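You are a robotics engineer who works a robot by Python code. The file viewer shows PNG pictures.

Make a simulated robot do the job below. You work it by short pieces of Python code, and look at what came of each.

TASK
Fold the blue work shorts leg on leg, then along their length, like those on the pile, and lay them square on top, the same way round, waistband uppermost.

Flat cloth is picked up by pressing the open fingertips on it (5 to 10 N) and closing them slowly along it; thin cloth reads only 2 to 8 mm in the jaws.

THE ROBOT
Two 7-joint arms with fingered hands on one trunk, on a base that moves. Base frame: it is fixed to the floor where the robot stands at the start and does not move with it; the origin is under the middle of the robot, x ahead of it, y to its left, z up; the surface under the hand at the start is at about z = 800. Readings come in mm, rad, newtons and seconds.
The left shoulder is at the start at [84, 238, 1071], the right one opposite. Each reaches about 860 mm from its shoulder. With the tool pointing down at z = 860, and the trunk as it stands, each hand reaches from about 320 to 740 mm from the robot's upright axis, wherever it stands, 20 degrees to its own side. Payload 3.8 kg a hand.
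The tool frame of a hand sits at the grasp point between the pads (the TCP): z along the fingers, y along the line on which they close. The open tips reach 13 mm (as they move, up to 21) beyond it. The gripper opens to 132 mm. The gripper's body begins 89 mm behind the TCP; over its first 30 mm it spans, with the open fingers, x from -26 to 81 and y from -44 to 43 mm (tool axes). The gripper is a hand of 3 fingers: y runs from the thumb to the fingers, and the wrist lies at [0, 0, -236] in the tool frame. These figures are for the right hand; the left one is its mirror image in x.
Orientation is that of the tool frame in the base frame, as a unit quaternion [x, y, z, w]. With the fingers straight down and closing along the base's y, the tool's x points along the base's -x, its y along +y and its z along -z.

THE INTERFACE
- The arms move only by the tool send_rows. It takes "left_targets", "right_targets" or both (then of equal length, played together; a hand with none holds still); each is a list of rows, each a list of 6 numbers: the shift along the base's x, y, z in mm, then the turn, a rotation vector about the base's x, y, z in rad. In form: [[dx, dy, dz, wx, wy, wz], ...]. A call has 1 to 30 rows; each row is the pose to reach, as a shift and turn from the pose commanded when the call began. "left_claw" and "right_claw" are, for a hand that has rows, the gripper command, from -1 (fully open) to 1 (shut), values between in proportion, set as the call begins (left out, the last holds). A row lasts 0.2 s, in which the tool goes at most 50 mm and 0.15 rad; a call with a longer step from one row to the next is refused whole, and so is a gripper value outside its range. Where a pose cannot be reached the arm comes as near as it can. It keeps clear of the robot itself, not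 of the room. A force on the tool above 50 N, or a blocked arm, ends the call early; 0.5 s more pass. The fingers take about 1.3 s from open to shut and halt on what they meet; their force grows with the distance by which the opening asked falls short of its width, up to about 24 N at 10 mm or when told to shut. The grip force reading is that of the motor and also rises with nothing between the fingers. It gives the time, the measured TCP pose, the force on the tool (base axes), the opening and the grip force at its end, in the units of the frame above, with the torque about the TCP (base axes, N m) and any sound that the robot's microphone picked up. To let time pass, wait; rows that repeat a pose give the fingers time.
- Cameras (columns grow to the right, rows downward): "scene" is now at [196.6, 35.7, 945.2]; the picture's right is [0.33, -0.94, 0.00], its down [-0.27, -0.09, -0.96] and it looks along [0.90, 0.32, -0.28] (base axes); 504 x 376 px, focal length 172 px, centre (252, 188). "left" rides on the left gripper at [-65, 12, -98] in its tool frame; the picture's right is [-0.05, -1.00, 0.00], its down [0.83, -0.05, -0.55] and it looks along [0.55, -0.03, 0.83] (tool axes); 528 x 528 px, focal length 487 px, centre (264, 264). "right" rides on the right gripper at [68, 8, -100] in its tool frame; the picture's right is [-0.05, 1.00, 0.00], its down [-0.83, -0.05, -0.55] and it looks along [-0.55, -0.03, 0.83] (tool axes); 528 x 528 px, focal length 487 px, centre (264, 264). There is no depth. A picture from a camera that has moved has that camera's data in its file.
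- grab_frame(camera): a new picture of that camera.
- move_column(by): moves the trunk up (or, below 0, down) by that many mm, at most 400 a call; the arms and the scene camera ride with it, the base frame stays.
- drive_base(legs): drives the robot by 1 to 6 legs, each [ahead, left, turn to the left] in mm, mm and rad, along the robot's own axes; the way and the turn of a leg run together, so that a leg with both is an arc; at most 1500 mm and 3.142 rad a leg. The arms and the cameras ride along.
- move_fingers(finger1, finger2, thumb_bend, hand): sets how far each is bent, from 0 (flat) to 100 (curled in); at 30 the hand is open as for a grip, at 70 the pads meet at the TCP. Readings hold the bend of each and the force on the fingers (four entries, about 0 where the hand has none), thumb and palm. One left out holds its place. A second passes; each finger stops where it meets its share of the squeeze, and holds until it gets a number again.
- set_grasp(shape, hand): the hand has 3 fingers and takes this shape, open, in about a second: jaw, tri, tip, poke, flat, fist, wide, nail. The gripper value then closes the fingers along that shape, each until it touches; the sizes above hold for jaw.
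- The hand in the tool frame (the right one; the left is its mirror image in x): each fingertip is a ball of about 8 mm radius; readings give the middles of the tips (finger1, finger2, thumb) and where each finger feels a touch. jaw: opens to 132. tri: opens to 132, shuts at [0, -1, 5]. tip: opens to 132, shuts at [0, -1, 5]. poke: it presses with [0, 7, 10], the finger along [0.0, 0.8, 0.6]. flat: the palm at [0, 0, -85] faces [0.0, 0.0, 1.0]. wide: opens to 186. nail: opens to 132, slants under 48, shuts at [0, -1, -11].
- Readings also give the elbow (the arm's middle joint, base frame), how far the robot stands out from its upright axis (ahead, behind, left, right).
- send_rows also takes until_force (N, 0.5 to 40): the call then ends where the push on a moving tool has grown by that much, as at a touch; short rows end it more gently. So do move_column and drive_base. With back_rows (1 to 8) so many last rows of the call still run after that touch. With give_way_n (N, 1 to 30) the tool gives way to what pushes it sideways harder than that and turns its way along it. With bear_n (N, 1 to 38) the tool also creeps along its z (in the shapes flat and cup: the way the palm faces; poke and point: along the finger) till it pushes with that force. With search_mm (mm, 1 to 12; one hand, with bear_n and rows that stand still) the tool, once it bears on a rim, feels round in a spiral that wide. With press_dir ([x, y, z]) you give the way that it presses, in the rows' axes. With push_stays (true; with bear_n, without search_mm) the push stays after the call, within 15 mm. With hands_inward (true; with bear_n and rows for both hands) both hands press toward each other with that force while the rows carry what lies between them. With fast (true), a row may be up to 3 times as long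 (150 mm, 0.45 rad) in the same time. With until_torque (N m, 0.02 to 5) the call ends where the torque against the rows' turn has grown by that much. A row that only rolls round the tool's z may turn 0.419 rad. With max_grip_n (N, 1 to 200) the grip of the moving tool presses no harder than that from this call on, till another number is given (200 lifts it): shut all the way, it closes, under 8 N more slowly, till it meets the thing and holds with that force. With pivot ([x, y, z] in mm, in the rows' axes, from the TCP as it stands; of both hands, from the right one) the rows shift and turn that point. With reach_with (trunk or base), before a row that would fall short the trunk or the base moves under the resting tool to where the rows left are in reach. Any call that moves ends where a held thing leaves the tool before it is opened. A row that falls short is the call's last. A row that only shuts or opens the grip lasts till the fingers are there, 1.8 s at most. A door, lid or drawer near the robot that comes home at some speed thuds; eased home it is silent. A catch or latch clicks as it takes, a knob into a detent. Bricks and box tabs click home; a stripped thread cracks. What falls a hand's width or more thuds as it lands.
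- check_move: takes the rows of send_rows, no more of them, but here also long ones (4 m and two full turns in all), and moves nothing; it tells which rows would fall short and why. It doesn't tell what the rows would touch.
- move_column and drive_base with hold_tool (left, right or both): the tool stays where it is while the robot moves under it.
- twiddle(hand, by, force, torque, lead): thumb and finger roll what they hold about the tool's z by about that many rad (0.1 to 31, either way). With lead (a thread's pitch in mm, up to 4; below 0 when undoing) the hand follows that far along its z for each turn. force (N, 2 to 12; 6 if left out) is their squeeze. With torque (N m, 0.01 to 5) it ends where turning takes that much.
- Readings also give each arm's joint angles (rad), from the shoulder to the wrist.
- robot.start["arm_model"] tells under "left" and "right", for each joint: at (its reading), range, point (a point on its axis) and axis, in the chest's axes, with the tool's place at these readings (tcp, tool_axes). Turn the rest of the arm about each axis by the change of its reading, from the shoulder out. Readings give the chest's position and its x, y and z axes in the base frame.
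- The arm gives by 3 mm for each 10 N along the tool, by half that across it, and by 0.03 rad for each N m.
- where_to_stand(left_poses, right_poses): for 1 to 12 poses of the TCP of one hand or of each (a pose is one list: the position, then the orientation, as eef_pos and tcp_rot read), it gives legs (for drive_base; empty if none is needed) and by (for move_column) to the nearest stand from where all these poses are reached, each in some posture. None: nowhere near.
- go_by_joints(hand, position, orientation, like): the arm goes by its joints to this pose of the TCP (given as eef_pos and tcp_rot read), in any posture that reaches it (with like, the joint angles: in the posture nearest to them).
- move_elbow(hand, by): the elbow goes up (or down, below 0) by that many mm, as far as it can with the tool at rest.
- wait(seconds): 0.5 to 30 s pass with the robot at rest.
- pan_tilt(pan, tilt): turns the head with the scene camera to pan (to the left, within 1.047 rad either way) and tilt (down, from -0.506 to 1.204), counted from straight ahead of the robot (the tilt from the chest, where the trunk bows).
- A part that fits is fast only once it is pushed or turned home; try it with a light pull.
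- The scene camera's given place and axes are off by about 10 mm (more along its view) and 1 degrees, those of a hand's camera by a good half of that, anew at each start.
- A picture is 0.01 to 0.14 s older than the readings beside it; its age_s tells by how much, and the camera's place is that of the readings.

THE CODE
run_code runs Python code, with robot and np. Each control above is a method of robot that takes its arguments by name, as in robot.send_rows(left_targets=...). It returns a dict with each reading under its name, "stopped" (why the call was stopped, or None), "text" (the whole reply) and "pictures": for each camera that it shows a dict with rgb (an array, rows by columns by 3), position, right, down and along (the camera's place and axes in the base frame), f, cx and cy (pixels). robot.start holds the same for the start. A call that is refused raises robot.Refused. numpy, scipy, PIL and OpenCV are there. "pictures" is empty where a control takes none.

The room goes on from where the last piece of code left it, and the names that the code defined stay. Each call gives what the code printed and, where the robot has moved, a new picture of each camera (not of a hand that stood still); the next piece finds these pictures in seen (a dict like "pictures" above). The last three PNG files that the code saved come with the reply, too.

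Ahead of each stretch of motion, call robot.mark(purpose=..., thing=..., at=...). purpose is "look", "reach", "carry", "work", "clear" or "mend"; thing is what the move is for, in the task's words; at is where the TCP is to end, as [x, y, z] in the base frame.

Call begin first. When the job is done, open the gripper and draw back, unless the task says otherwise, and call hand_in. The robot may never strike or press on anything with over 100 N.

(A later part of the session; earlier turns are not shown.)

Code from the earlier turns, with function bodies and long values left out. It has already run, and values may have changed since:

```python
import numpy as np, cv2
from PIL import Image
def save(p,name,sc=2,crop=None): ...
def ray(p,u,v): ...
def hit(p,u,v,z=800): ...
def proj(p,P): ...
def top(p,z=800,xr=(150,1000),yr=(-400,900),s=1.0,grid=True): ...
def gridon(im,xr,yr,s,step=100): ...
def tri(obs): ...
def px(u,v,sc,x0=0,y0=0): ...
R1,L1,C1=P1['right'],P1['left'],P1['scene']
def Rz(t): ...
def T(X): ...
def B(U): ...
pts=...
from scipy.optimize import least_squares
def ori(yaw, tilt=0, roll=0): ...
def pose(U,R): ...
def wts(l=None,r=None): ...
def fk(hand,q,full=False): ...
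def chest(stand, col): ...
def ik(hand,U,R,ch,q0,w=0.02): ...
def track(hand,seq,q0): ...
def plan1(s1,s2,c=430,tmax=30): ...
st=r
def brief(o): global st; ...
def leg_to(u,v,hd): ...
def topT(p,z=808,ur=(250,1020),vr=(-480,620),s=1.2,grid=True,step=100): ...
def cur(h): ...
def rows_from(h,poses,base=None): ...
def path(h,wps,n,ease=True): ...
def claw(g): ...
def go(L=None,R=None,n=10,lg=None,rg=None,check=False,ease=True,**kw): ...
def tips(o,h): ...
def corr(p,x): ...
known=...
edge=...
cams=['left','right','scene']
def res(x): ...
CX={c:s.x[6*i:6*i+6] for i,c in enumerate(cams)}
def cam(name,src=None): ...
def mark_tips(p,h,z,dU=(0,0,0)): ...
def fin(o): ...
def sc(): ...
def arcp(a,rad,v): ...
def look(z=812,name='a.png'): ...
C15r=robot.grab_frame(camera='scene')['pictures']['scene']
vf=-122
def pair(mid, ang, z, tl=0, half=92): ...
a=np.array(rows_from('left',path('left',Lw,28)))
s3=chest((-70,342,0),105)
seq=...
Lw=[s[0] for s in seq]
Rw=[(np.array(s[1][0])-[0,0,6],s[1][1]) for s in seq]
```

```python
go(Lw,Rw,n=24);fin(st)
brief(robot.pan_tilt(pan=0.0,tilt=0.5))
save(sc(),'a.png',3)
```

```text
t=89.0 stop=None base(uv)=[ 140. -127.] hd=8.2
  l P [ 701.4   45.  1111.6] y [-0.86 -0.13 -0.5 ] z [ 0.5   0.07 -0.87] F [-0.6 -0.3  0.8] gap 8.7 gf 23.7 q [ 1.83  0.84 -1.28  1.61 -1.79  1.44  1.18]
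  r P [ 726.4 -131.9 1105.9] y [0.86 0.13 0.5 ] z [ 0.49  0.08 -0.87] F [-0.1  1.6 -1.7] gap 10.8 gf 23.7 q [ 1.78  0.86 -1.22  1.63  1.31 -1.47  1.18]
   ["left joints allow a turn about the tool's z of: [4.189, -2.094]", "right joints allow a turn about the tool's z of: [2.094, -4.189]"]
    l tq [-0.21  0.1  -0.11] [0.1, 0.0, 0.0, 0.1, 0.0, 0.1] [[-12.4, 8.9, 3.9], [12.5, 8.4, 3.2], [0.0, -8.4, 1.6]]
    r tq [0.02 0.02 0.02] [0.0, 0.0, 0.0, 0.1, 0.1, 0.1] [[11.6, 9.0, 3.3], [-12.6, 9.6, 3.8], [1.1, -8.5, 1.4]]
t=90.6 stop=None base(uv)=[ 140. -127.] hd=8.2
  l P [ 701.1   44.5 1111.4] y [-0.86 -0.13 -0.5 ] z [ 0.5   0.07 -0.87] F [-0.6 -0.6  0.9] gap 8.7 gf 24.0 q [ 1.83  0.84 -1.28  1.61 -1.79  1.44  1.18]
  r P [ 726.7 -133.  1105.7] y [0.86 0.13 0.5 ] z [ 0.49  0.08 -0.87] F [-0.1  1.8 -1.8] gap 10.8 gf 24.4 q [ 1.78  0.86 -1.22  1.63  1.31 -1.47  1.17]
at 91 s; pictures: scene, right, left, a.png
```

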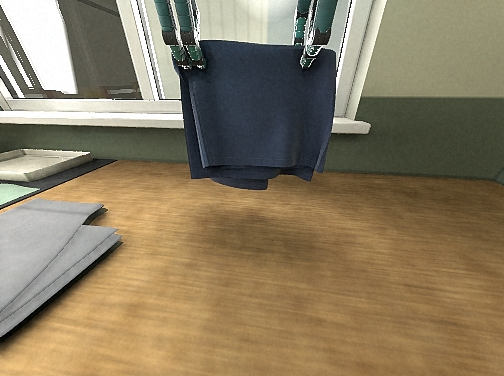

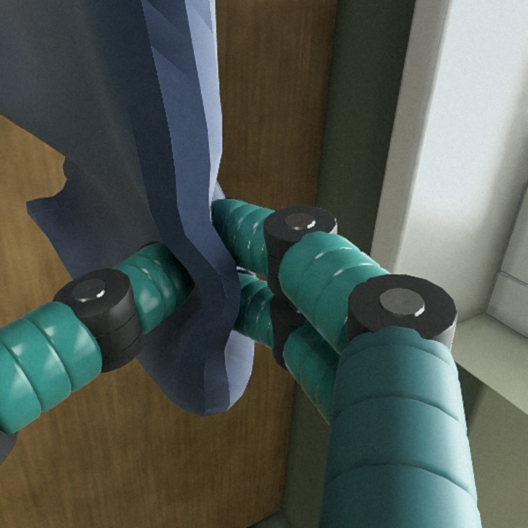

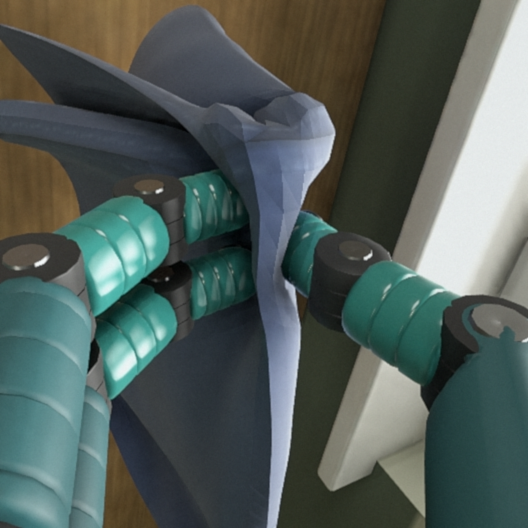

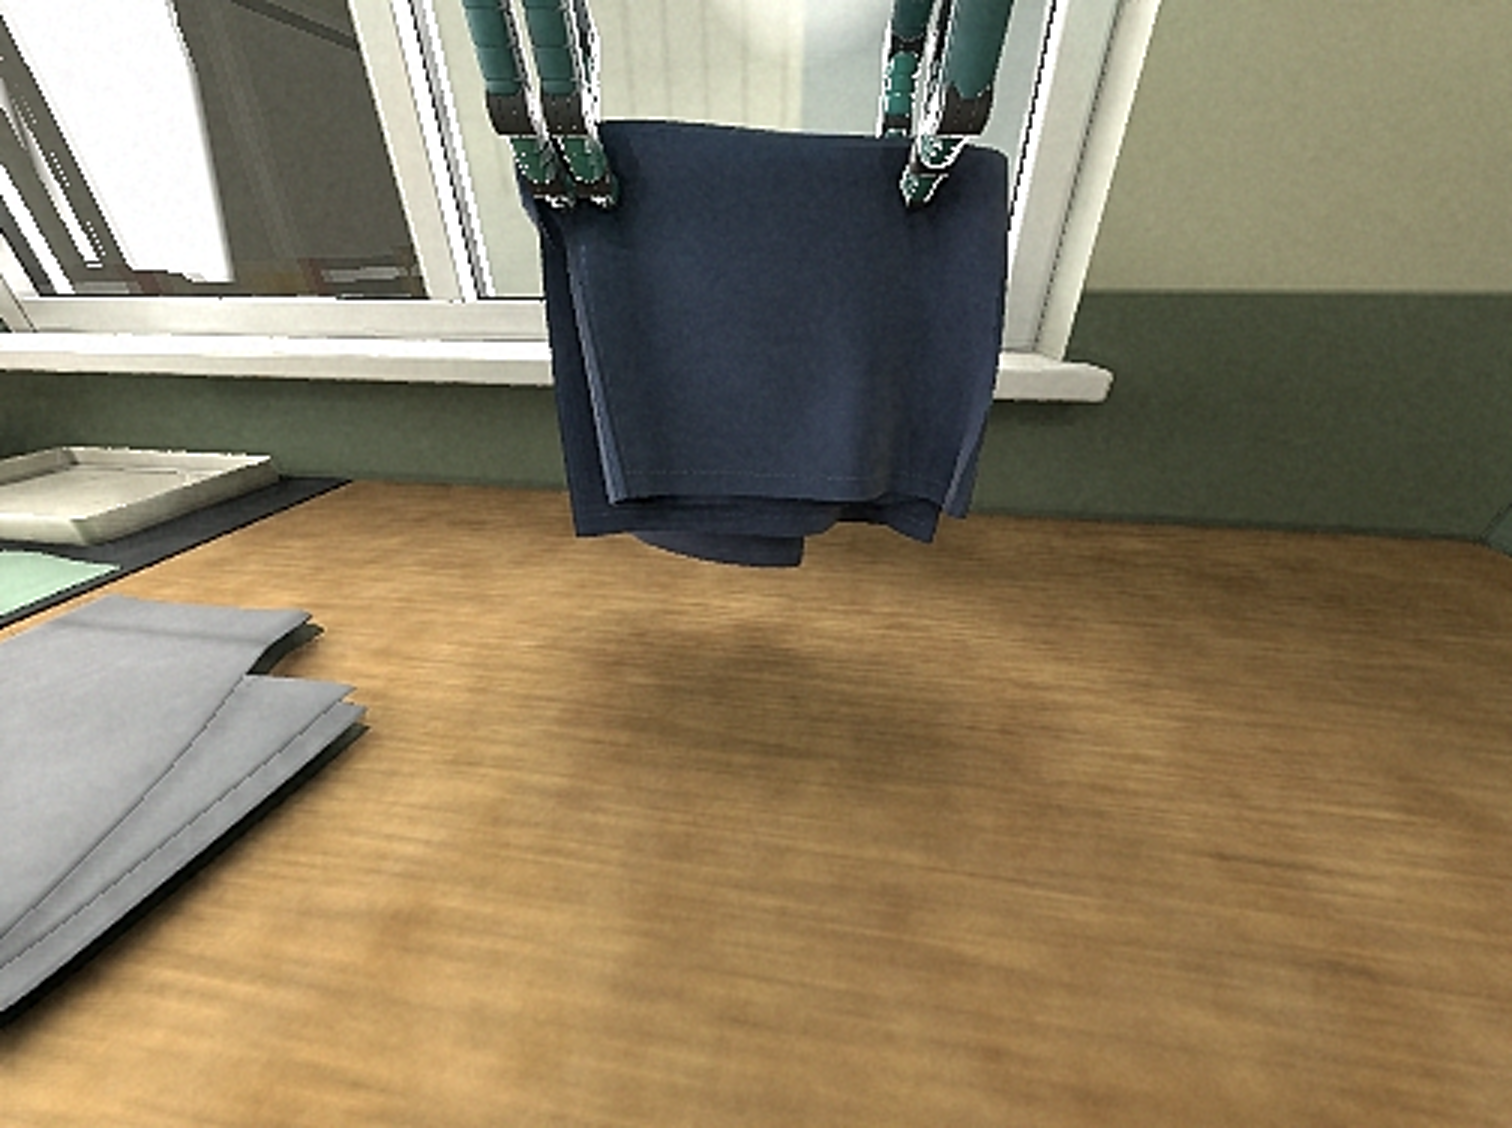

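```python
robot.mark(purpose="carry",thing="blue work shorts, onto the pile",at=list(map(float,B([412,252,848]))))
l=leg_to(-70,345,0);print(l)
brief(robot.drive_base(legs=[l]));fin(st)
C16r=robot.grab_frame(camera='scene')['pictures']['scene'];C16r['cam']='scene';C16=corr(C16r,CX['scene'])
save(C16,'b.png',3);Image.fromarray(topT(C16,z=830,ur=(280,730),vr=(100,580),s=2.4,step=50)).save('a.png')
```

```text
[-175.45527764705818, 486.0854886045206, -0.14290367475740057]
t=96.1 stop=None base(uv)=[-66. 336.] hd=-0.1
  l P [ 509.9  419.5 1111.7] y [-0.87  0.   -0.5 ] z [ 0.5  -0.   -0.87] F [-0.5 -0.4  0.9] gap 8.7 gf 24.3 q [ 1.83  0.84 -1.28  1.61 -1.79  1.44  1.18]
  r P [ 508.7  240.6 1106.1] y [0.87 0.   0.5 ] z [ 0.5  -0.   -0.87] F [-0.2  2.1 -1.6] gap 10.8 gf 24.2 q [ 1.78  0.86 -1.22  1.63  1.31 -1.47  1.17]
    l tq [-0.15  0.15 -0.1 ] [0.0, 0.0, 0.0, 0.1, 0.0, 0.0] [[-12.4, 8.9, 3.9], [12.5, 8.4, 3.2], [0.0, -8.4, 1.6]]
    r tq [0.   0.   0.01] [0.0, 0.0, 0.1, 0.0, 0.0, 0.0] [[12.4, 9.3, 3.2], [-12.6, 9.6, 3.8], [1.1, -8.5, 1.4]]
at 97 s; pictures: scene, right, left, b.png, a.png
```

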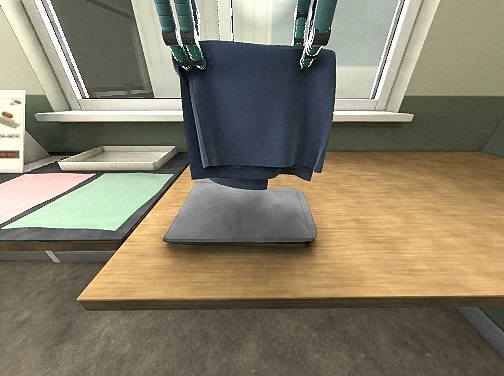

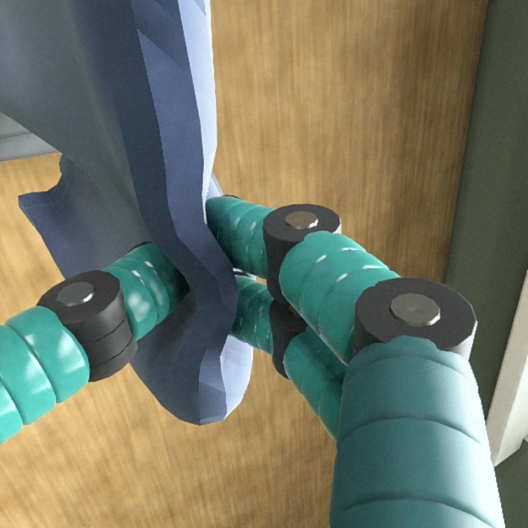

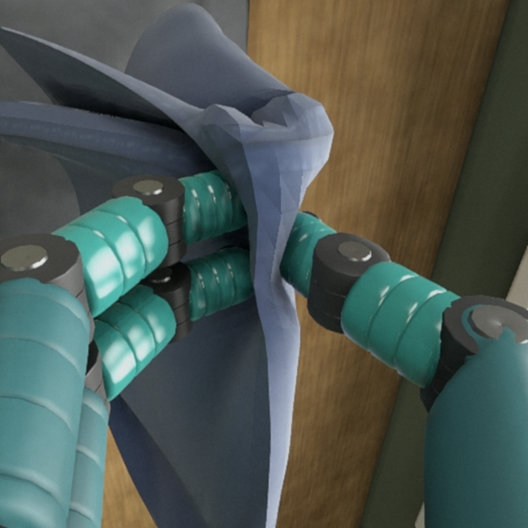

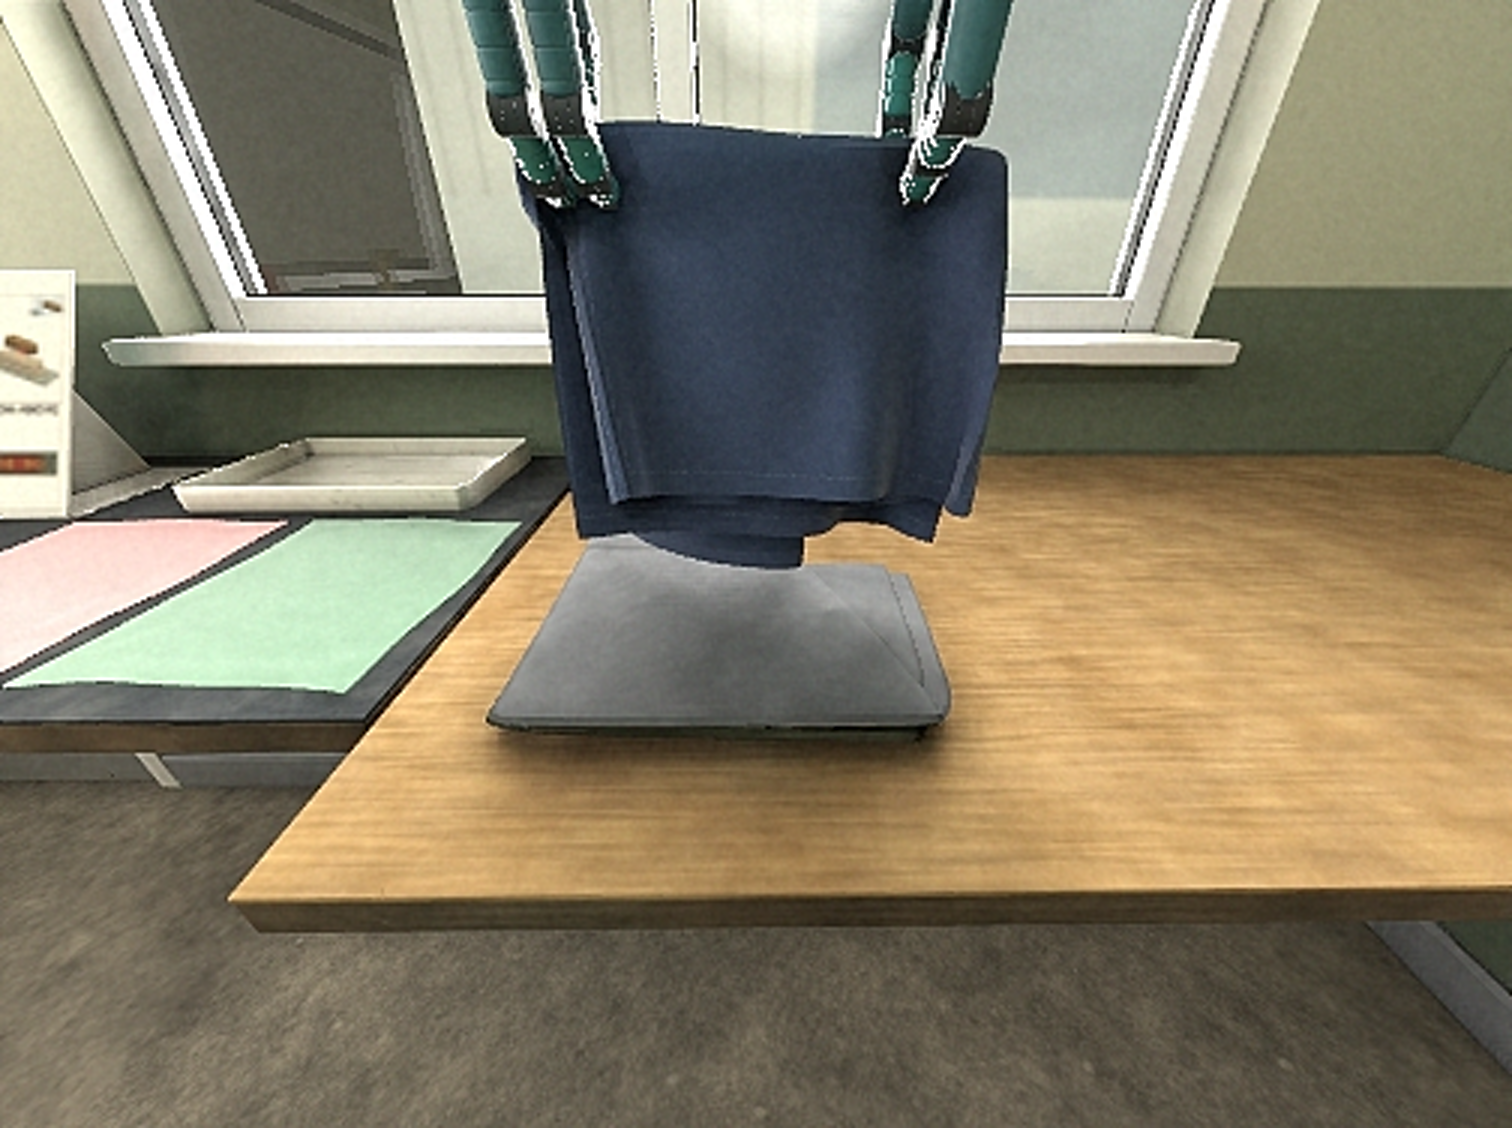

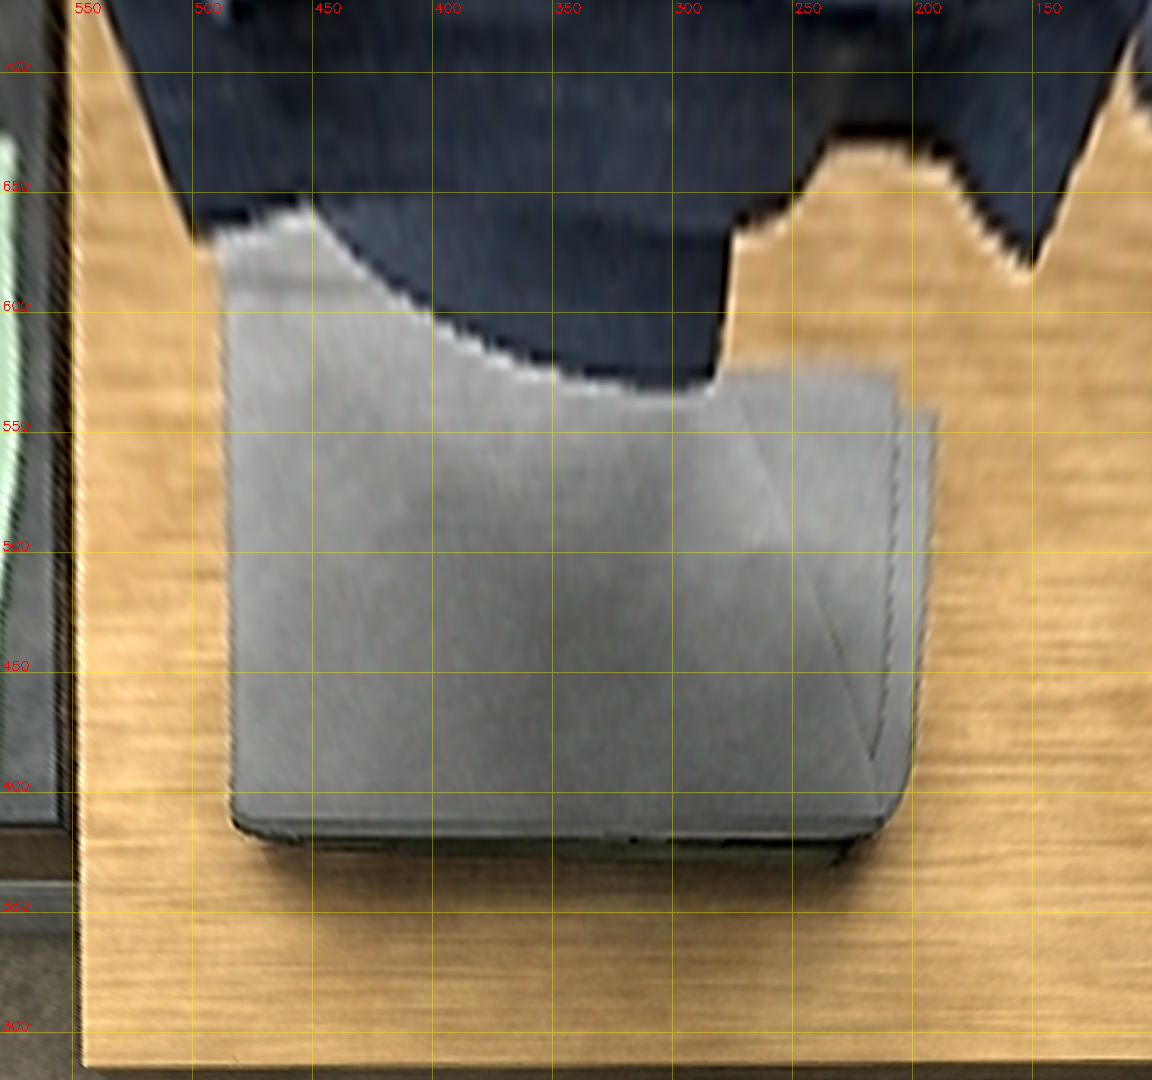

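```python
for h in ('left','right'): print(h,(proj(C16,tips(st,h))[0]*3+1).round())
def hitu(p,a,b,u):
    d=T(ray(p,a,b));o=T(p['position']);return o+d*(u-o[0])/d[0]
for n,a,b,u in (('topL',518,178,515),('topR',1008,160,503),('ridgeL',605,122,497),('ridgeR',880,137,497),('hemIn L',577,537,510),('hemOut L',615,502,500),('hemOut R',968,515,500),('hemIn R',934,541,505),('waistR',802,567,530)):
    print(n,hitu(C16,*px(a,b,3),u).round())
pts['pileNL']+=[(C16r,*px(486,716,3)),(C15r,*px(558,314,6,60,90))]
pts['pileNR']+=[(C16r,*px(937,715,3)),(C15r,*px(835,630,6,60,90))]
pts['pilehem1']+=[(C16r,*px(885,566,3)),(C15r,*px(1322,439,6,60,90))]
pts['pilehem2']+=[(C16r,*px(907,574,3)),(C15r,*px(1333,484,6,60,90))]
pts['pileWR']+=[(C15r,*px(1270,298,6,60,90))]
pts['pileWL']+=[(C16r,*px(588,539,3)),(C15r,*px(1043,187,6,60,90))]
pts['tcorner']=[(C16r,*px(229,899,3)),(C15r,*px(329,352,6,60,90)),(C1,*px(43,717,3))]
pts['sillTop']+=[(C16r,*px(1241,345,3))]
edge+=[(C16r,px(229,899,3)),(C16r,px(1511,885,3)),(C15r,px(620,1019,6,60,90))]
tl,tr=tips(st,'left'),tips(st,'right')
known+=[(C16r,px(557,193,3),tl[0],1.5),(C16r,px(603,193,3),tl[1],1.5),(C16r,px(917,192,3),tr[2],1.5)]
names=list(pts);X0=np.array([tri(pts[n])[0] for n in names])
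s=least_squares(res,np.r_[np.zeros(18),800,305,0,X0.ravel()],loss='soft_l1')
CX={c:s.x[6*i:6*i+6] for i,c in enumerate(cams)}
for c_ in cams: print(c_,np.degrees(CX[c_][:3]).round(2),CX[c_][3:].round(1))
print(s.x[18:21],np.abs(s.fun).max(),s.fun.std())
PT={n:T(Xi) for n,Xi in zip(names,s.x[21:].reshape(-1,3))}
for n in names: print(n,PT[n].round())
```

```text
left [[550. 180.]
 [596. 178.]
 [578. 160.]]
right [[880. 175.]
 [925. 175.]
 [906. 186.]]
topL [ 515.  453. 1106.]
topR [ 503.  190. 1112.]
ridgeL [ 497.  397. 1126.]
ridgeR [ 497.  259. 1120.]
hemIn L [510. 456. 890.]
hemOut L [500. 421. 922.]
hemOut R [500. 172. 911.]
hemIn R [505. 191. 888.]
waistR [530. 285. 853.]
left [ 0.13 -0.28 -0.31] [  1.3   3.9 -12. ]
right [-0.33 -0.33  0.77] [0.7 2.7 3.4]
scene [-0.12  0.19  0.07] [ 8.8 -7.2 16.4]
[ 8.00511762e+02  3.05342842e+02 -6.47595631e-03] 3.480766476464657 0.6331669848776262
hemNO [ 332. -326.  808.]
hemNI [ 612. -336.  804.]
hemFI [ 682. -335.  805.]
hemFO [ 954. -345.  811.]
crotch [ 651. -147.  808.]
wN [467. 147. 812.]
wF [850. 139. 813.]
pileNR [392. 212. 828.]
pileNL [389. 484. 830.]
pilehem1 [589. 202. 824.]
pilehem2 [577. 183. 820.]
pileWR [659. 303. 826.]
sillTop [ 953. -366.  981.]
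sillBot [ 950. -368.  954.]
pileWL [668. 504. 821.]
bench [ 290. -402.  799.]
tcorner [300. 571. 805.]
at 97 s; pictures: none, as the robot has not moved
```

```python
Lc=cam('left',robot.grab_frame(camera='left')['pictures']);Rc=cam('right',robot.grab_frame(camera='right')['pictures']);C16=corr(C16r,CX['scene'])
for n,o_ in (('inner hem L',[(Lc,0,27),(C16,*px(577,537,3))]),('hem R a',[(Rc,19,194),(C16,*px(934,541,3))]),('hem R b',[(Rc,19,194),(C16,*px(968,515,3))]),('waist L',[(Lc,185,4),(C16,*px(625,532,3))])):
    X,rs=tri(o_);print(n,T(X).round(),rs)
VM=354
def lay(u,z,tl,vm=None):
    a,b=pair((u,vm or VM),-89.5,z,tl,89.5);return a,(np.array(b[0])-[0,0,5],b[1])
seq=[lay(610,1112,38),lay(692,1078,45),lay(672,1050,45),lay(625,1018,45),lay(570,978,45),lay(480,898,48),lay(414,852,50)]
go([s_[0] for s_ in seq],[s_[1] for s_ in seq],n=30,check=True)
```

```text
inner hem L [473. 442. 910.] [array([-0.3, -0.4]), array([ 0.1, -0. ])]
hem R a [480. 198. 904.] [array([-1.1, -6.6]), array([ 1.9, -0.4])]
hem R b [477. 192. 921.] [array([ 1.3, 15.1]), array([-4.5,  0.9])]
waist L [592. 445. 857.] [array([0.8, 1.9]), array([-0.4,  0.2])]
every row is in reach
left fingertips at the last pose, as now bent (base frame): [[183.0, 585.0, 842.0], [193.0, 563.0, 844.0], [197.0, 578.0, 857.0]]
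right fingertips at the last pose, as now bent (base frame): [[269.0, 427.0, 852.0], [281.0, 406.0, 852.0], [262.0, 411.0, 839.0]]
at 98 s; pictures: scene
```

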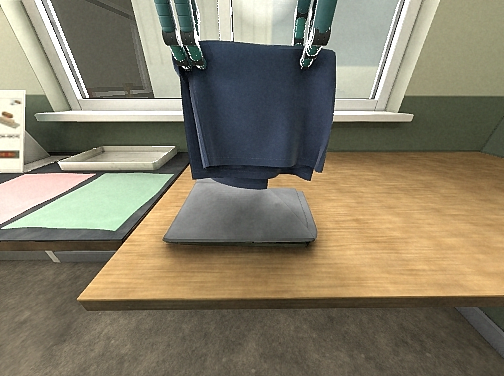

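```python
seq=[lay(620,1112,47),lay(728,1072,64)]
Lw=[s_[0] for s_ in seq];Rw=[s_[1] for s_ in seq]
seq2=seq+[lay(725,1030,64),lay(660,1005,64),lay(590,975,62),lay(490,900,56),lay(414,852,50)]
go([s_[0] for s_ in seq2],[s_[1] for s_ in seq2],n=30,check=True)
go(Lw,Rw,n=12);fin(st)
def snap():
    global Lc,Rc,Cc
    Lc=cam('left',robot.grab_frame(camera='left')['pictures']);Rc=cam('right',robot.grab_frame(camera='right')['pictures']);Cc=sc()
    save(Cc,'a.png',6,(140,50,380,270))
snap()
```

```text
every row is in reach
left fingertips at the last pose, as now bent (base frame): [[183.0, 585.0, 842.0], [193.0, 563.0, 844.0], [197.0, 578.0, 857.0]]
right fingertips at the last pose, as now bent (base frame): [[269.0, 427.0, 852.0], [281.0, 406.0, 852.0], [262.0, 411.0, 839.0]]
t=101.4 stop=None base(uv)=[-66. 336.] hd=-0.1
  l P [ 727.4  441.9 1071.6] y [-0.44 -0.   -0.9 ] z [ 0.9   0.   -0.44] F [-0.2  2.2  3.3] gap 8.4 gf 24.3 q [ 1.64  0.58 -1.38  1.   -2.5   0.81  1.23]
  r P [ 729.1  263.5 1066.8] y [0.44 0.   0.9 ] z [ 0.9   0.01 -0.44] F [-0.1  1.8 -1.4] gap 9.3 gf 23.6 q [ 1.64  0.48 -1.35  0.92  0.61 -0.82  1.21]
   ["left joints allow a turn about the tool's z of: [4.887, -2.094]", "right joints allow a turn about the tool's z of: [3.142, -4.887]"]
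    l tq [-0.28  0.72 -0.56] [0.0, 0.0, 0.0, 0.0, 0.1, 0.1] [[-12.4, 8.9, 3.9], [12.5, 8.4, 3.2], [0.2, -8.8, 2.1]]
    r tq [ 0.02  0.06 -0.04] [0.0, 0.1, 0.0, 0.1, 0.0, 0.0] [[11.7, 10.3, 4.1], [-12.6, 9.6, 3.8], [0.4, -7.6, 1.3]]
at 103 s; pictures: scene, right, left, a.png
```

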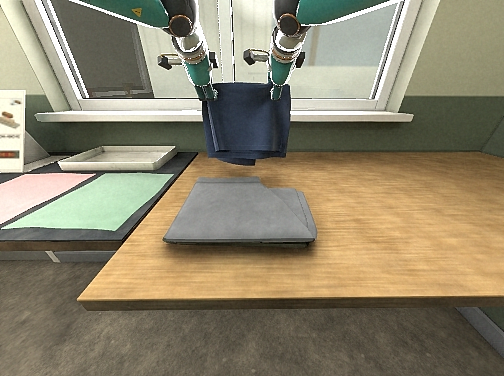

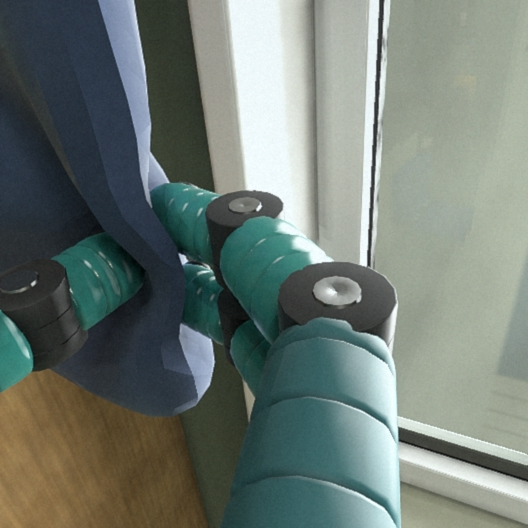

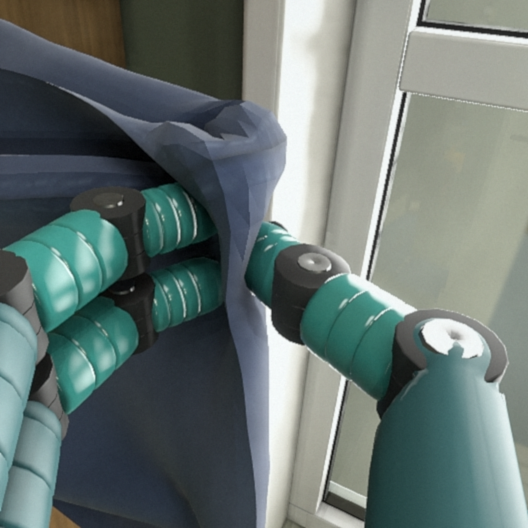

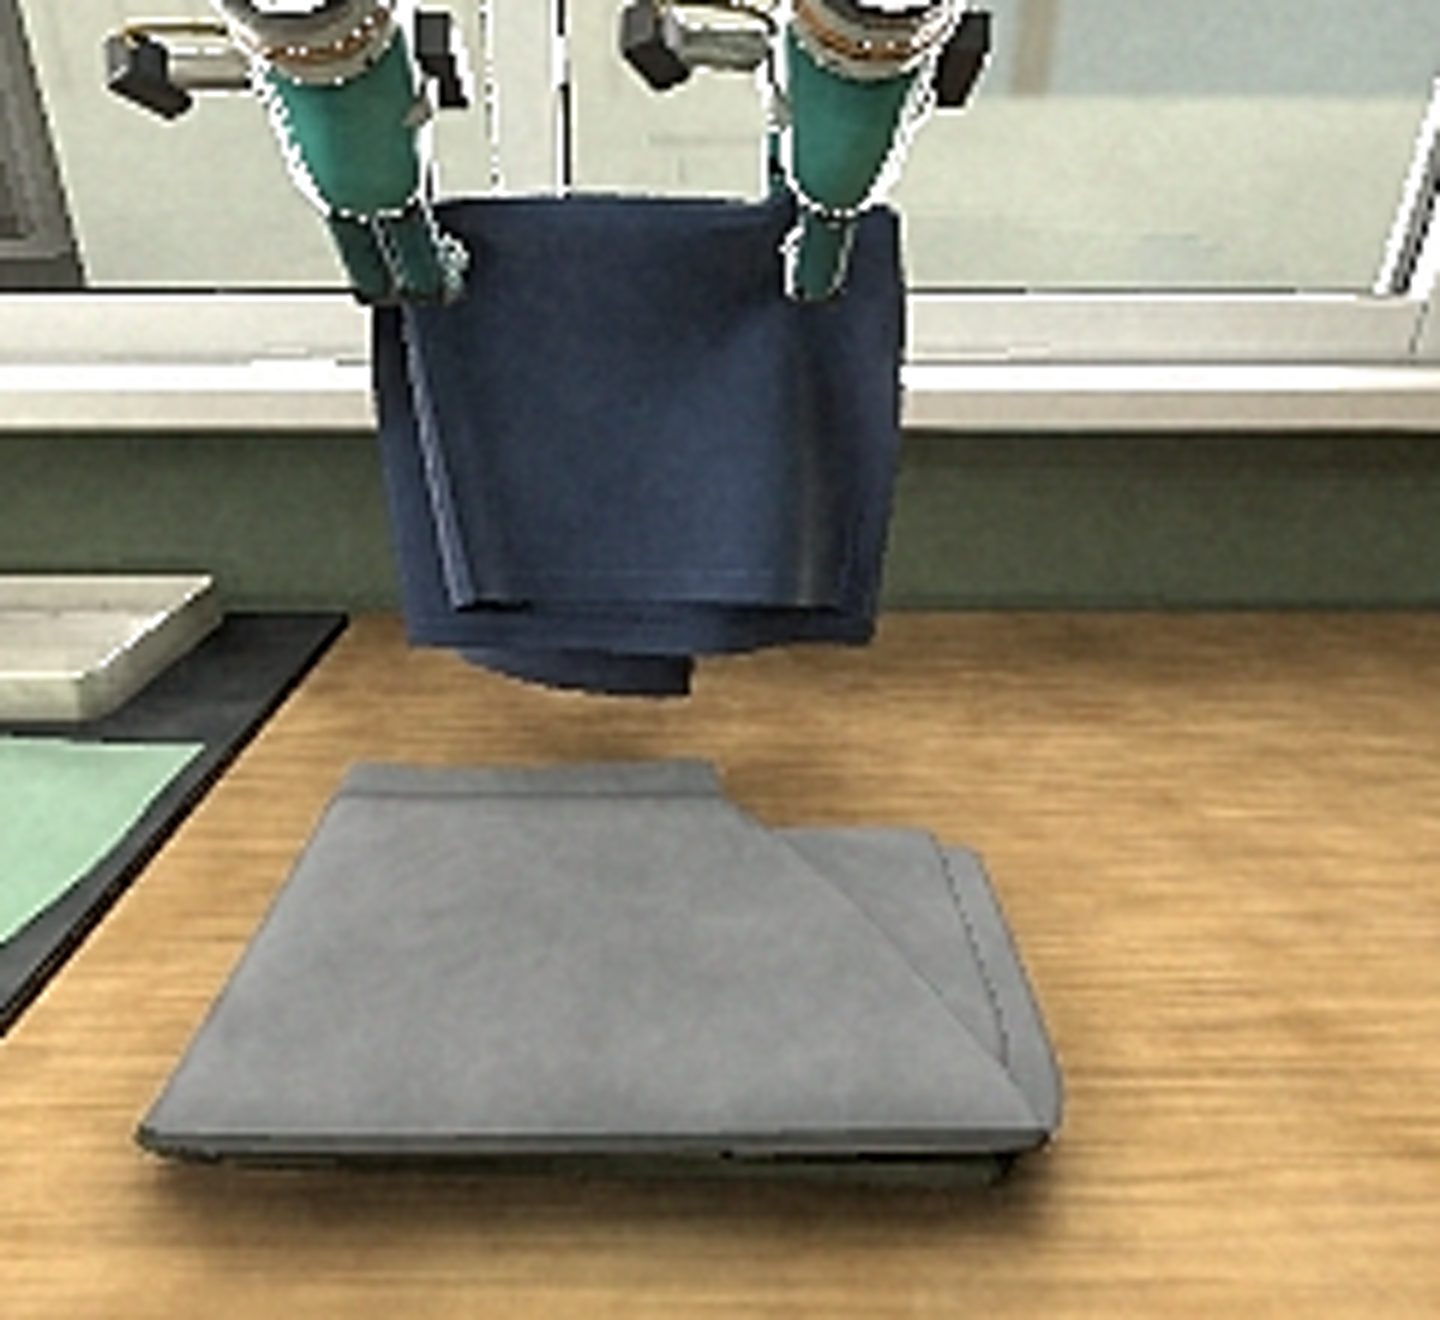

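```python
for n,a,b in (('hemIn L',410,645),('hemOut L',455,608),('hemIn R',873,642),('waistR',690,694)):
    print(n,[hitu(Cc,*px(a,b,6,140,50),u).round().tolist() for u in (690,720,750,800)])
for n,a,b,u in (('hemIn L',577,537,473),('hemOut L',615,502,460),('hemIn R',934,541,480),('waistR',802,567,540)):
    print('before',n,(hitu(C16,*px(a,b,3),u)+[0,23,0]).round())
```

```text
hemIn L [[690.0, 463.0, 882.0], [720.0, 471.0, 872.0], [750.0, 479.0, 861.0], [800.0, 492.0, 845.0]]
hemOut L [[690.0, 437.0, 902.0], [720.0, 444.0, 893.0], [750.0, 450.0, 884.0], [800.0, 461.0, 869.0]]
hemIn R [[690.0, 218.0, 883.0], [720.0, 211.0, 873.0], [750.0, 205.0, 863.0], [800.0, 195.0, 846.0]]
waistR [[690.0, 314.0, 854.0], [720.0, 314.0, 842.0], [750.0, 313.0, 830.0], [800.0, 312.0, 811.0]]
before hemIn L [473. 466. 910.]
before hemOut L [460. 433. 940.]
before hemIn R [480. 225. 903.]
before waistR [540. 308. 849.]
at 103 s; pictures: none, as the robot has not moved
```

```python
seq=[lay(722,1026,64),lay(700,996,64),lay(655,991,64),lay(600,980,62)]
Lw=[s_[0] for s_ in seq];Rw=[s_[1] for s_ in seq]
go(Lw,Rw,n=14);fin(st)
snap()
```

```text
t=108.0 stop=None base(uv)=[-66. 336.] hd=-0.1
  l P [599.6 443.4 980.2] y [-0.47  0.   -0.88] z [ 0.88  0.01 -0.47] F [0.3 1.8 3.4] gap 8.4 gf 24.4 q [ 1.45  0.78 -1.42  1.65 -2.81  1.14  1.6 ]
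  r P [601.1 264.6 975.2] y [0.47 0.   0.88] z [ 0.88  0.01 -0.47] F [ 0.1  2.1 -1. ] gap 9.3 gf 24.2 q [ 1.46  0.68 -1.42  1.59  0.33 -1.15  1.6 ]
   ["left joints allow a turn about the tool's z of: [5.585, -1.571]", "right joints allow a turn about the tool's z of: [2.793, -5.585]"]
    l tq [-0.29  0.68 -0.58] [0.0, 0.0, 0.1, 0.0, 0.0, 0.0] [[-12.4, 8.9, 3.9], [12.5, 8.4, 3.2], [0.2, -8.8, 2.1]]
    r tq [ 0.03  0.05 -0.02] [0.0, 0.0, 0.0, 0.0, 0.0, 0.0] [[11.7, 10.3, 4.1], [-12.6, 9.6, 3.8], [0.4, -7.6, 1.3]]
at 109 s; pictures: scene, right, left, a.png
```

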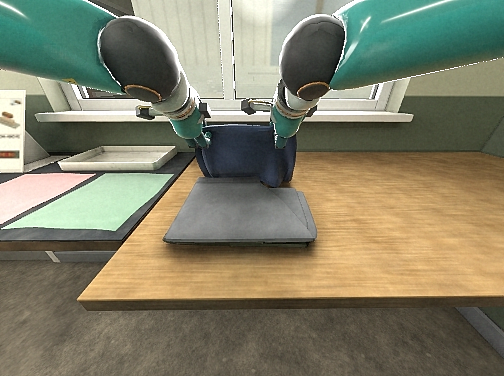

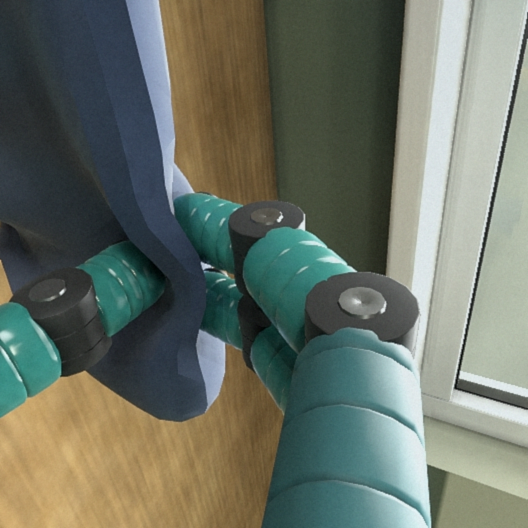

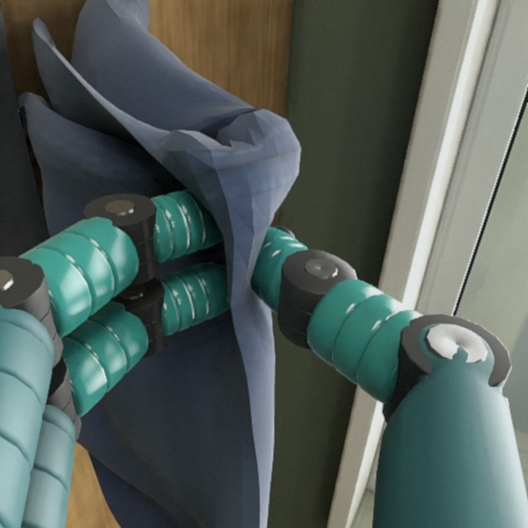

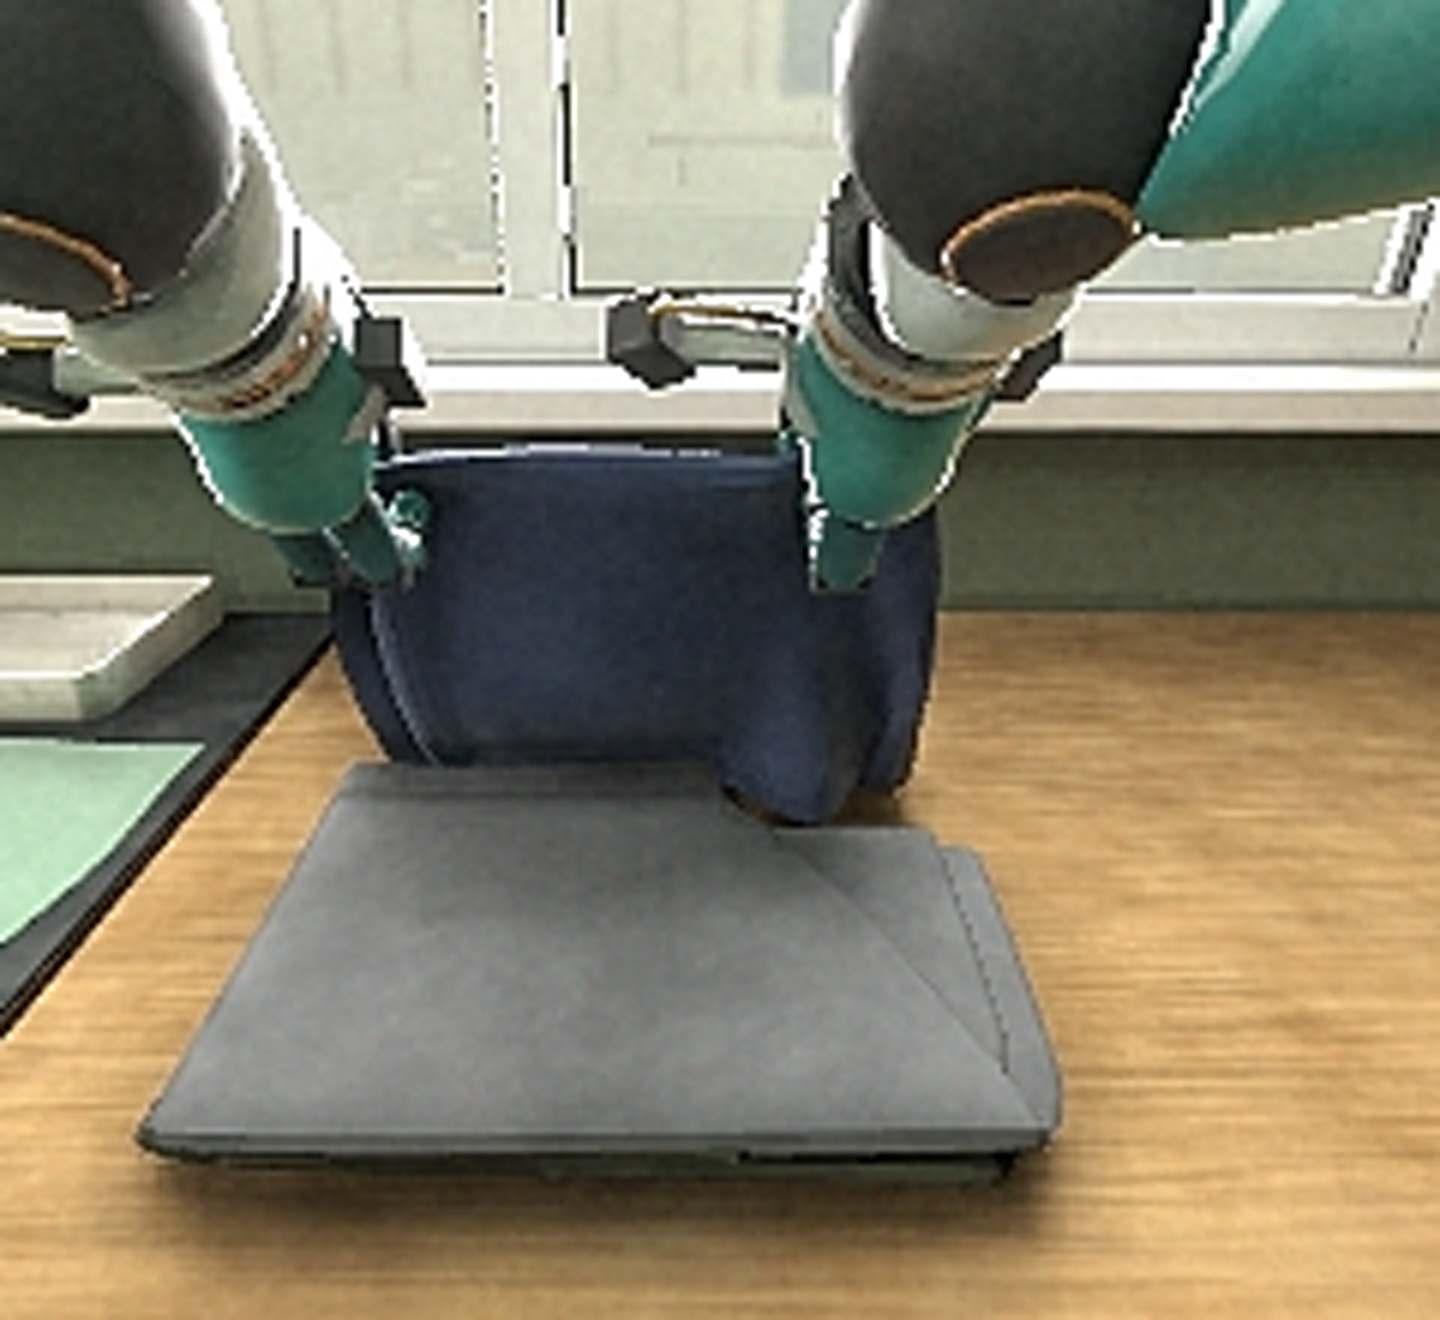

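```python
seq=[lay(552,983,57)]
Lw=[s_[0] for s_ in seq];Rw=[s_[1] for s_ in seq]
go(Lw,Rw,n=6);fin(st)
snap()
```

```text
t=110.3 stop=None base(uv)=[-66. 336.] hd=-0.1
  l P [550.7 443.5 983. ] y [-0.54 -0.01 -0.84] z [ 0.84  0.   -0.54] F [0.3 1.6 3. ] gap 8.4 gf 25.0 q [ 1.47  0.85 -1.41  1.84 -2.71  1.25  1.61]
  r P [552.1 264.5 978. ] y [0.54 0.01 0.84] z [ 0.84  0.01 -0.54] F [ 0.2  2.2 -0.9] gap 9.3 gf 24.2 q [ 1.46  0.74 -1.39  1.78  0.42 -1.29  1.59]
   ["left joints allow a turn about the tool's z of: [5.585, -1.745]", "right joints allow a turn about the tool's z of: [2.793, -5.585]"]
    l tq [-0.3  0.6 -0.5] [0.0, 0.1, 0.1, 0.1, 0.0, 0.0] [[-12.4, 8.9, 3.9], [12.5, 8.4, 3.2], [0.4, -7.8, 1.6]]
    r tq [ 0.01  0.06 -0.06] [0.0, 0.0, 0.0, 0.0, 0.0, 0.1] [[11.7, 10.3, 4.1], [-12.6, 9.6, 3.8], [0.4, -7.6, 1.3]]
at 111 s; pictures: scene, right, left, a.png
```

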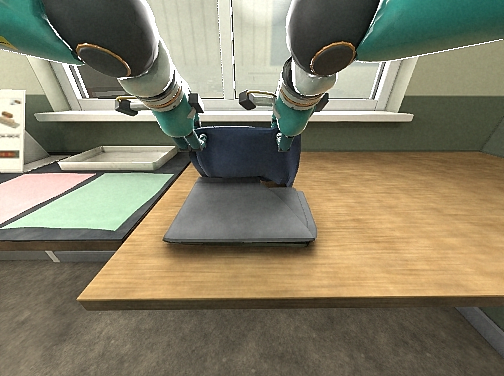

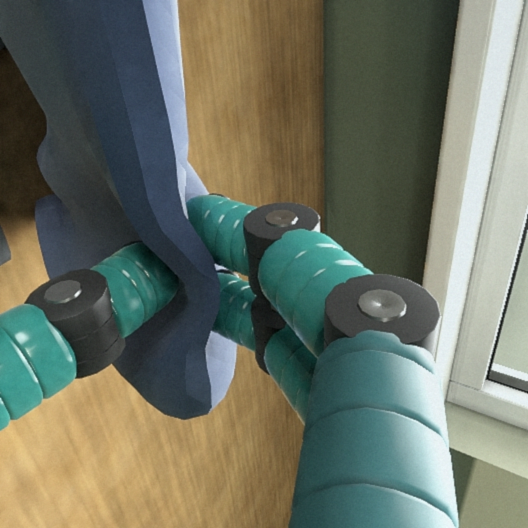

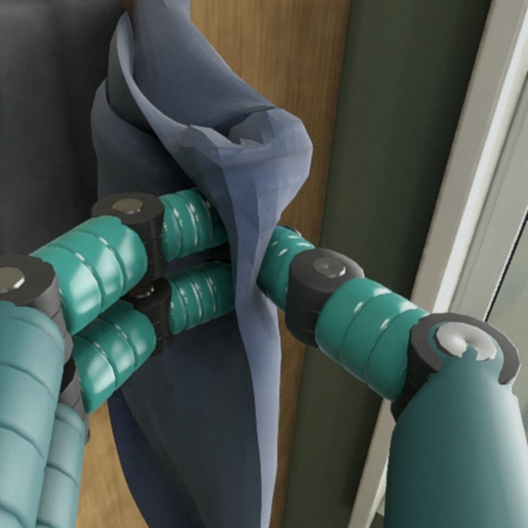

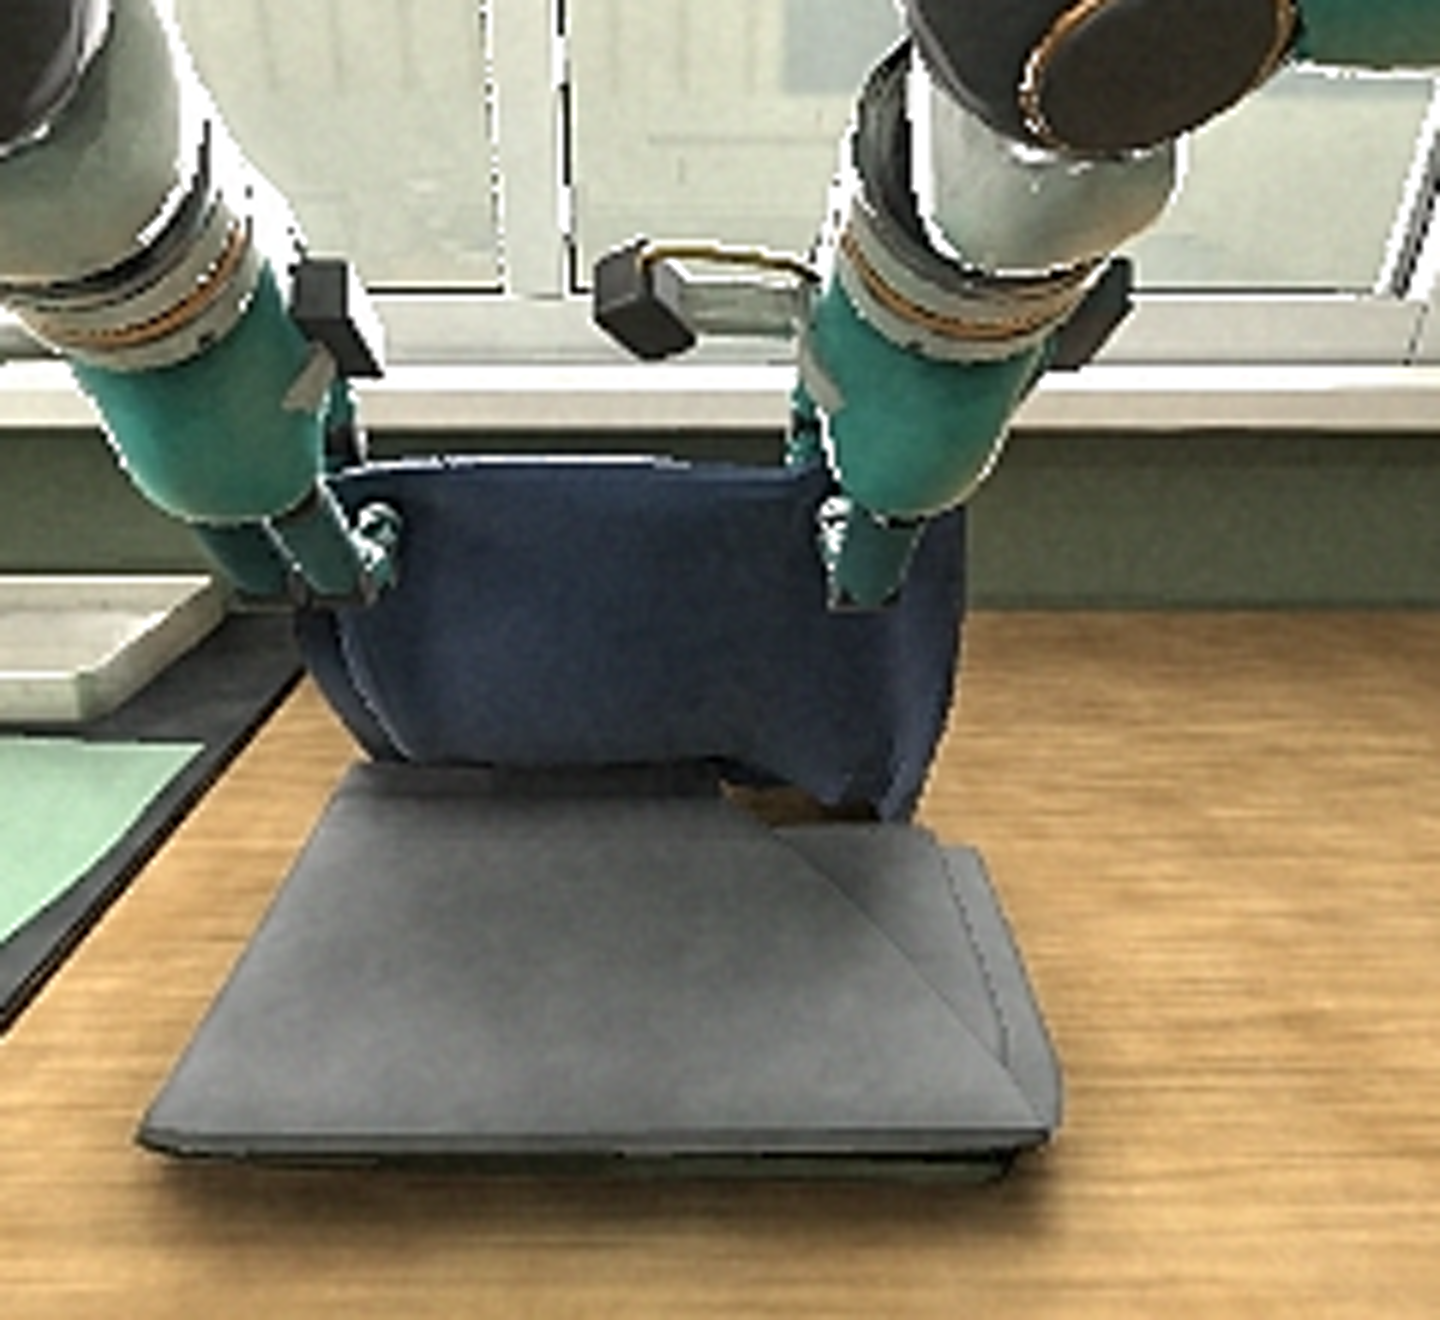

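```python
seq=[lay(503,958,54),lay(458,915,52),lay(428,875,50)]
Lw=[s_[0] for s_ in seq];Rw=[s_[1] for s_ in seq]
go(Lw,Rw,n=11);fin(st)
snap();save(Cc,'a.png',6,(130,110,370,300))
```

```text
t=113.4 stop=None base(uv)=[-66. 336.] hd=-0.1
  l P [427.8 443.6 874.8] y [-0.64 -0.01 -0.77] z [ 0.77  0.   -0.64] F [0.6 1.5 3.1] gap 8.7 gf 24.6 q [ 1.28  0.83 -1.53  2.11 -2.86  1.44  1.8 ]
  r P [429.5 264.4 869.8] y [0.64 0.   0.77] z [ 0.77  0.   -0.64] F [ 0.7  1.8 -0.5] gap 9.3 gf 24.1 q [ 1.28  0.7  -1.5   2.04  0.28 -1.49  1.78]
   ["left joints allow a turn about the tool's z of: [5.76, -1.222]", "right joints allow a turn about the tool's z of: [2.618, -5.934]"]
    l tq [-0.3   0.42 -0.38] [0.0, 0.0, 0.0, 0.0, 0.0, 0.0] [[-12.4, 8.9, 3.9], [12.5, 8.4, 3.2], [0.4, -7.8, 1.6]]
    r tq [ 0.03  0.02 -0.03] [0.0, 0.0, 0.1, 0.0, 0.0, 0.1] [[11.7, 10.3, 4.1], [-12.6, 9.6, 3.8], [0.4, -7.6, 1.3]]
at 113 s; pictures: scene, right, left, a.png
```

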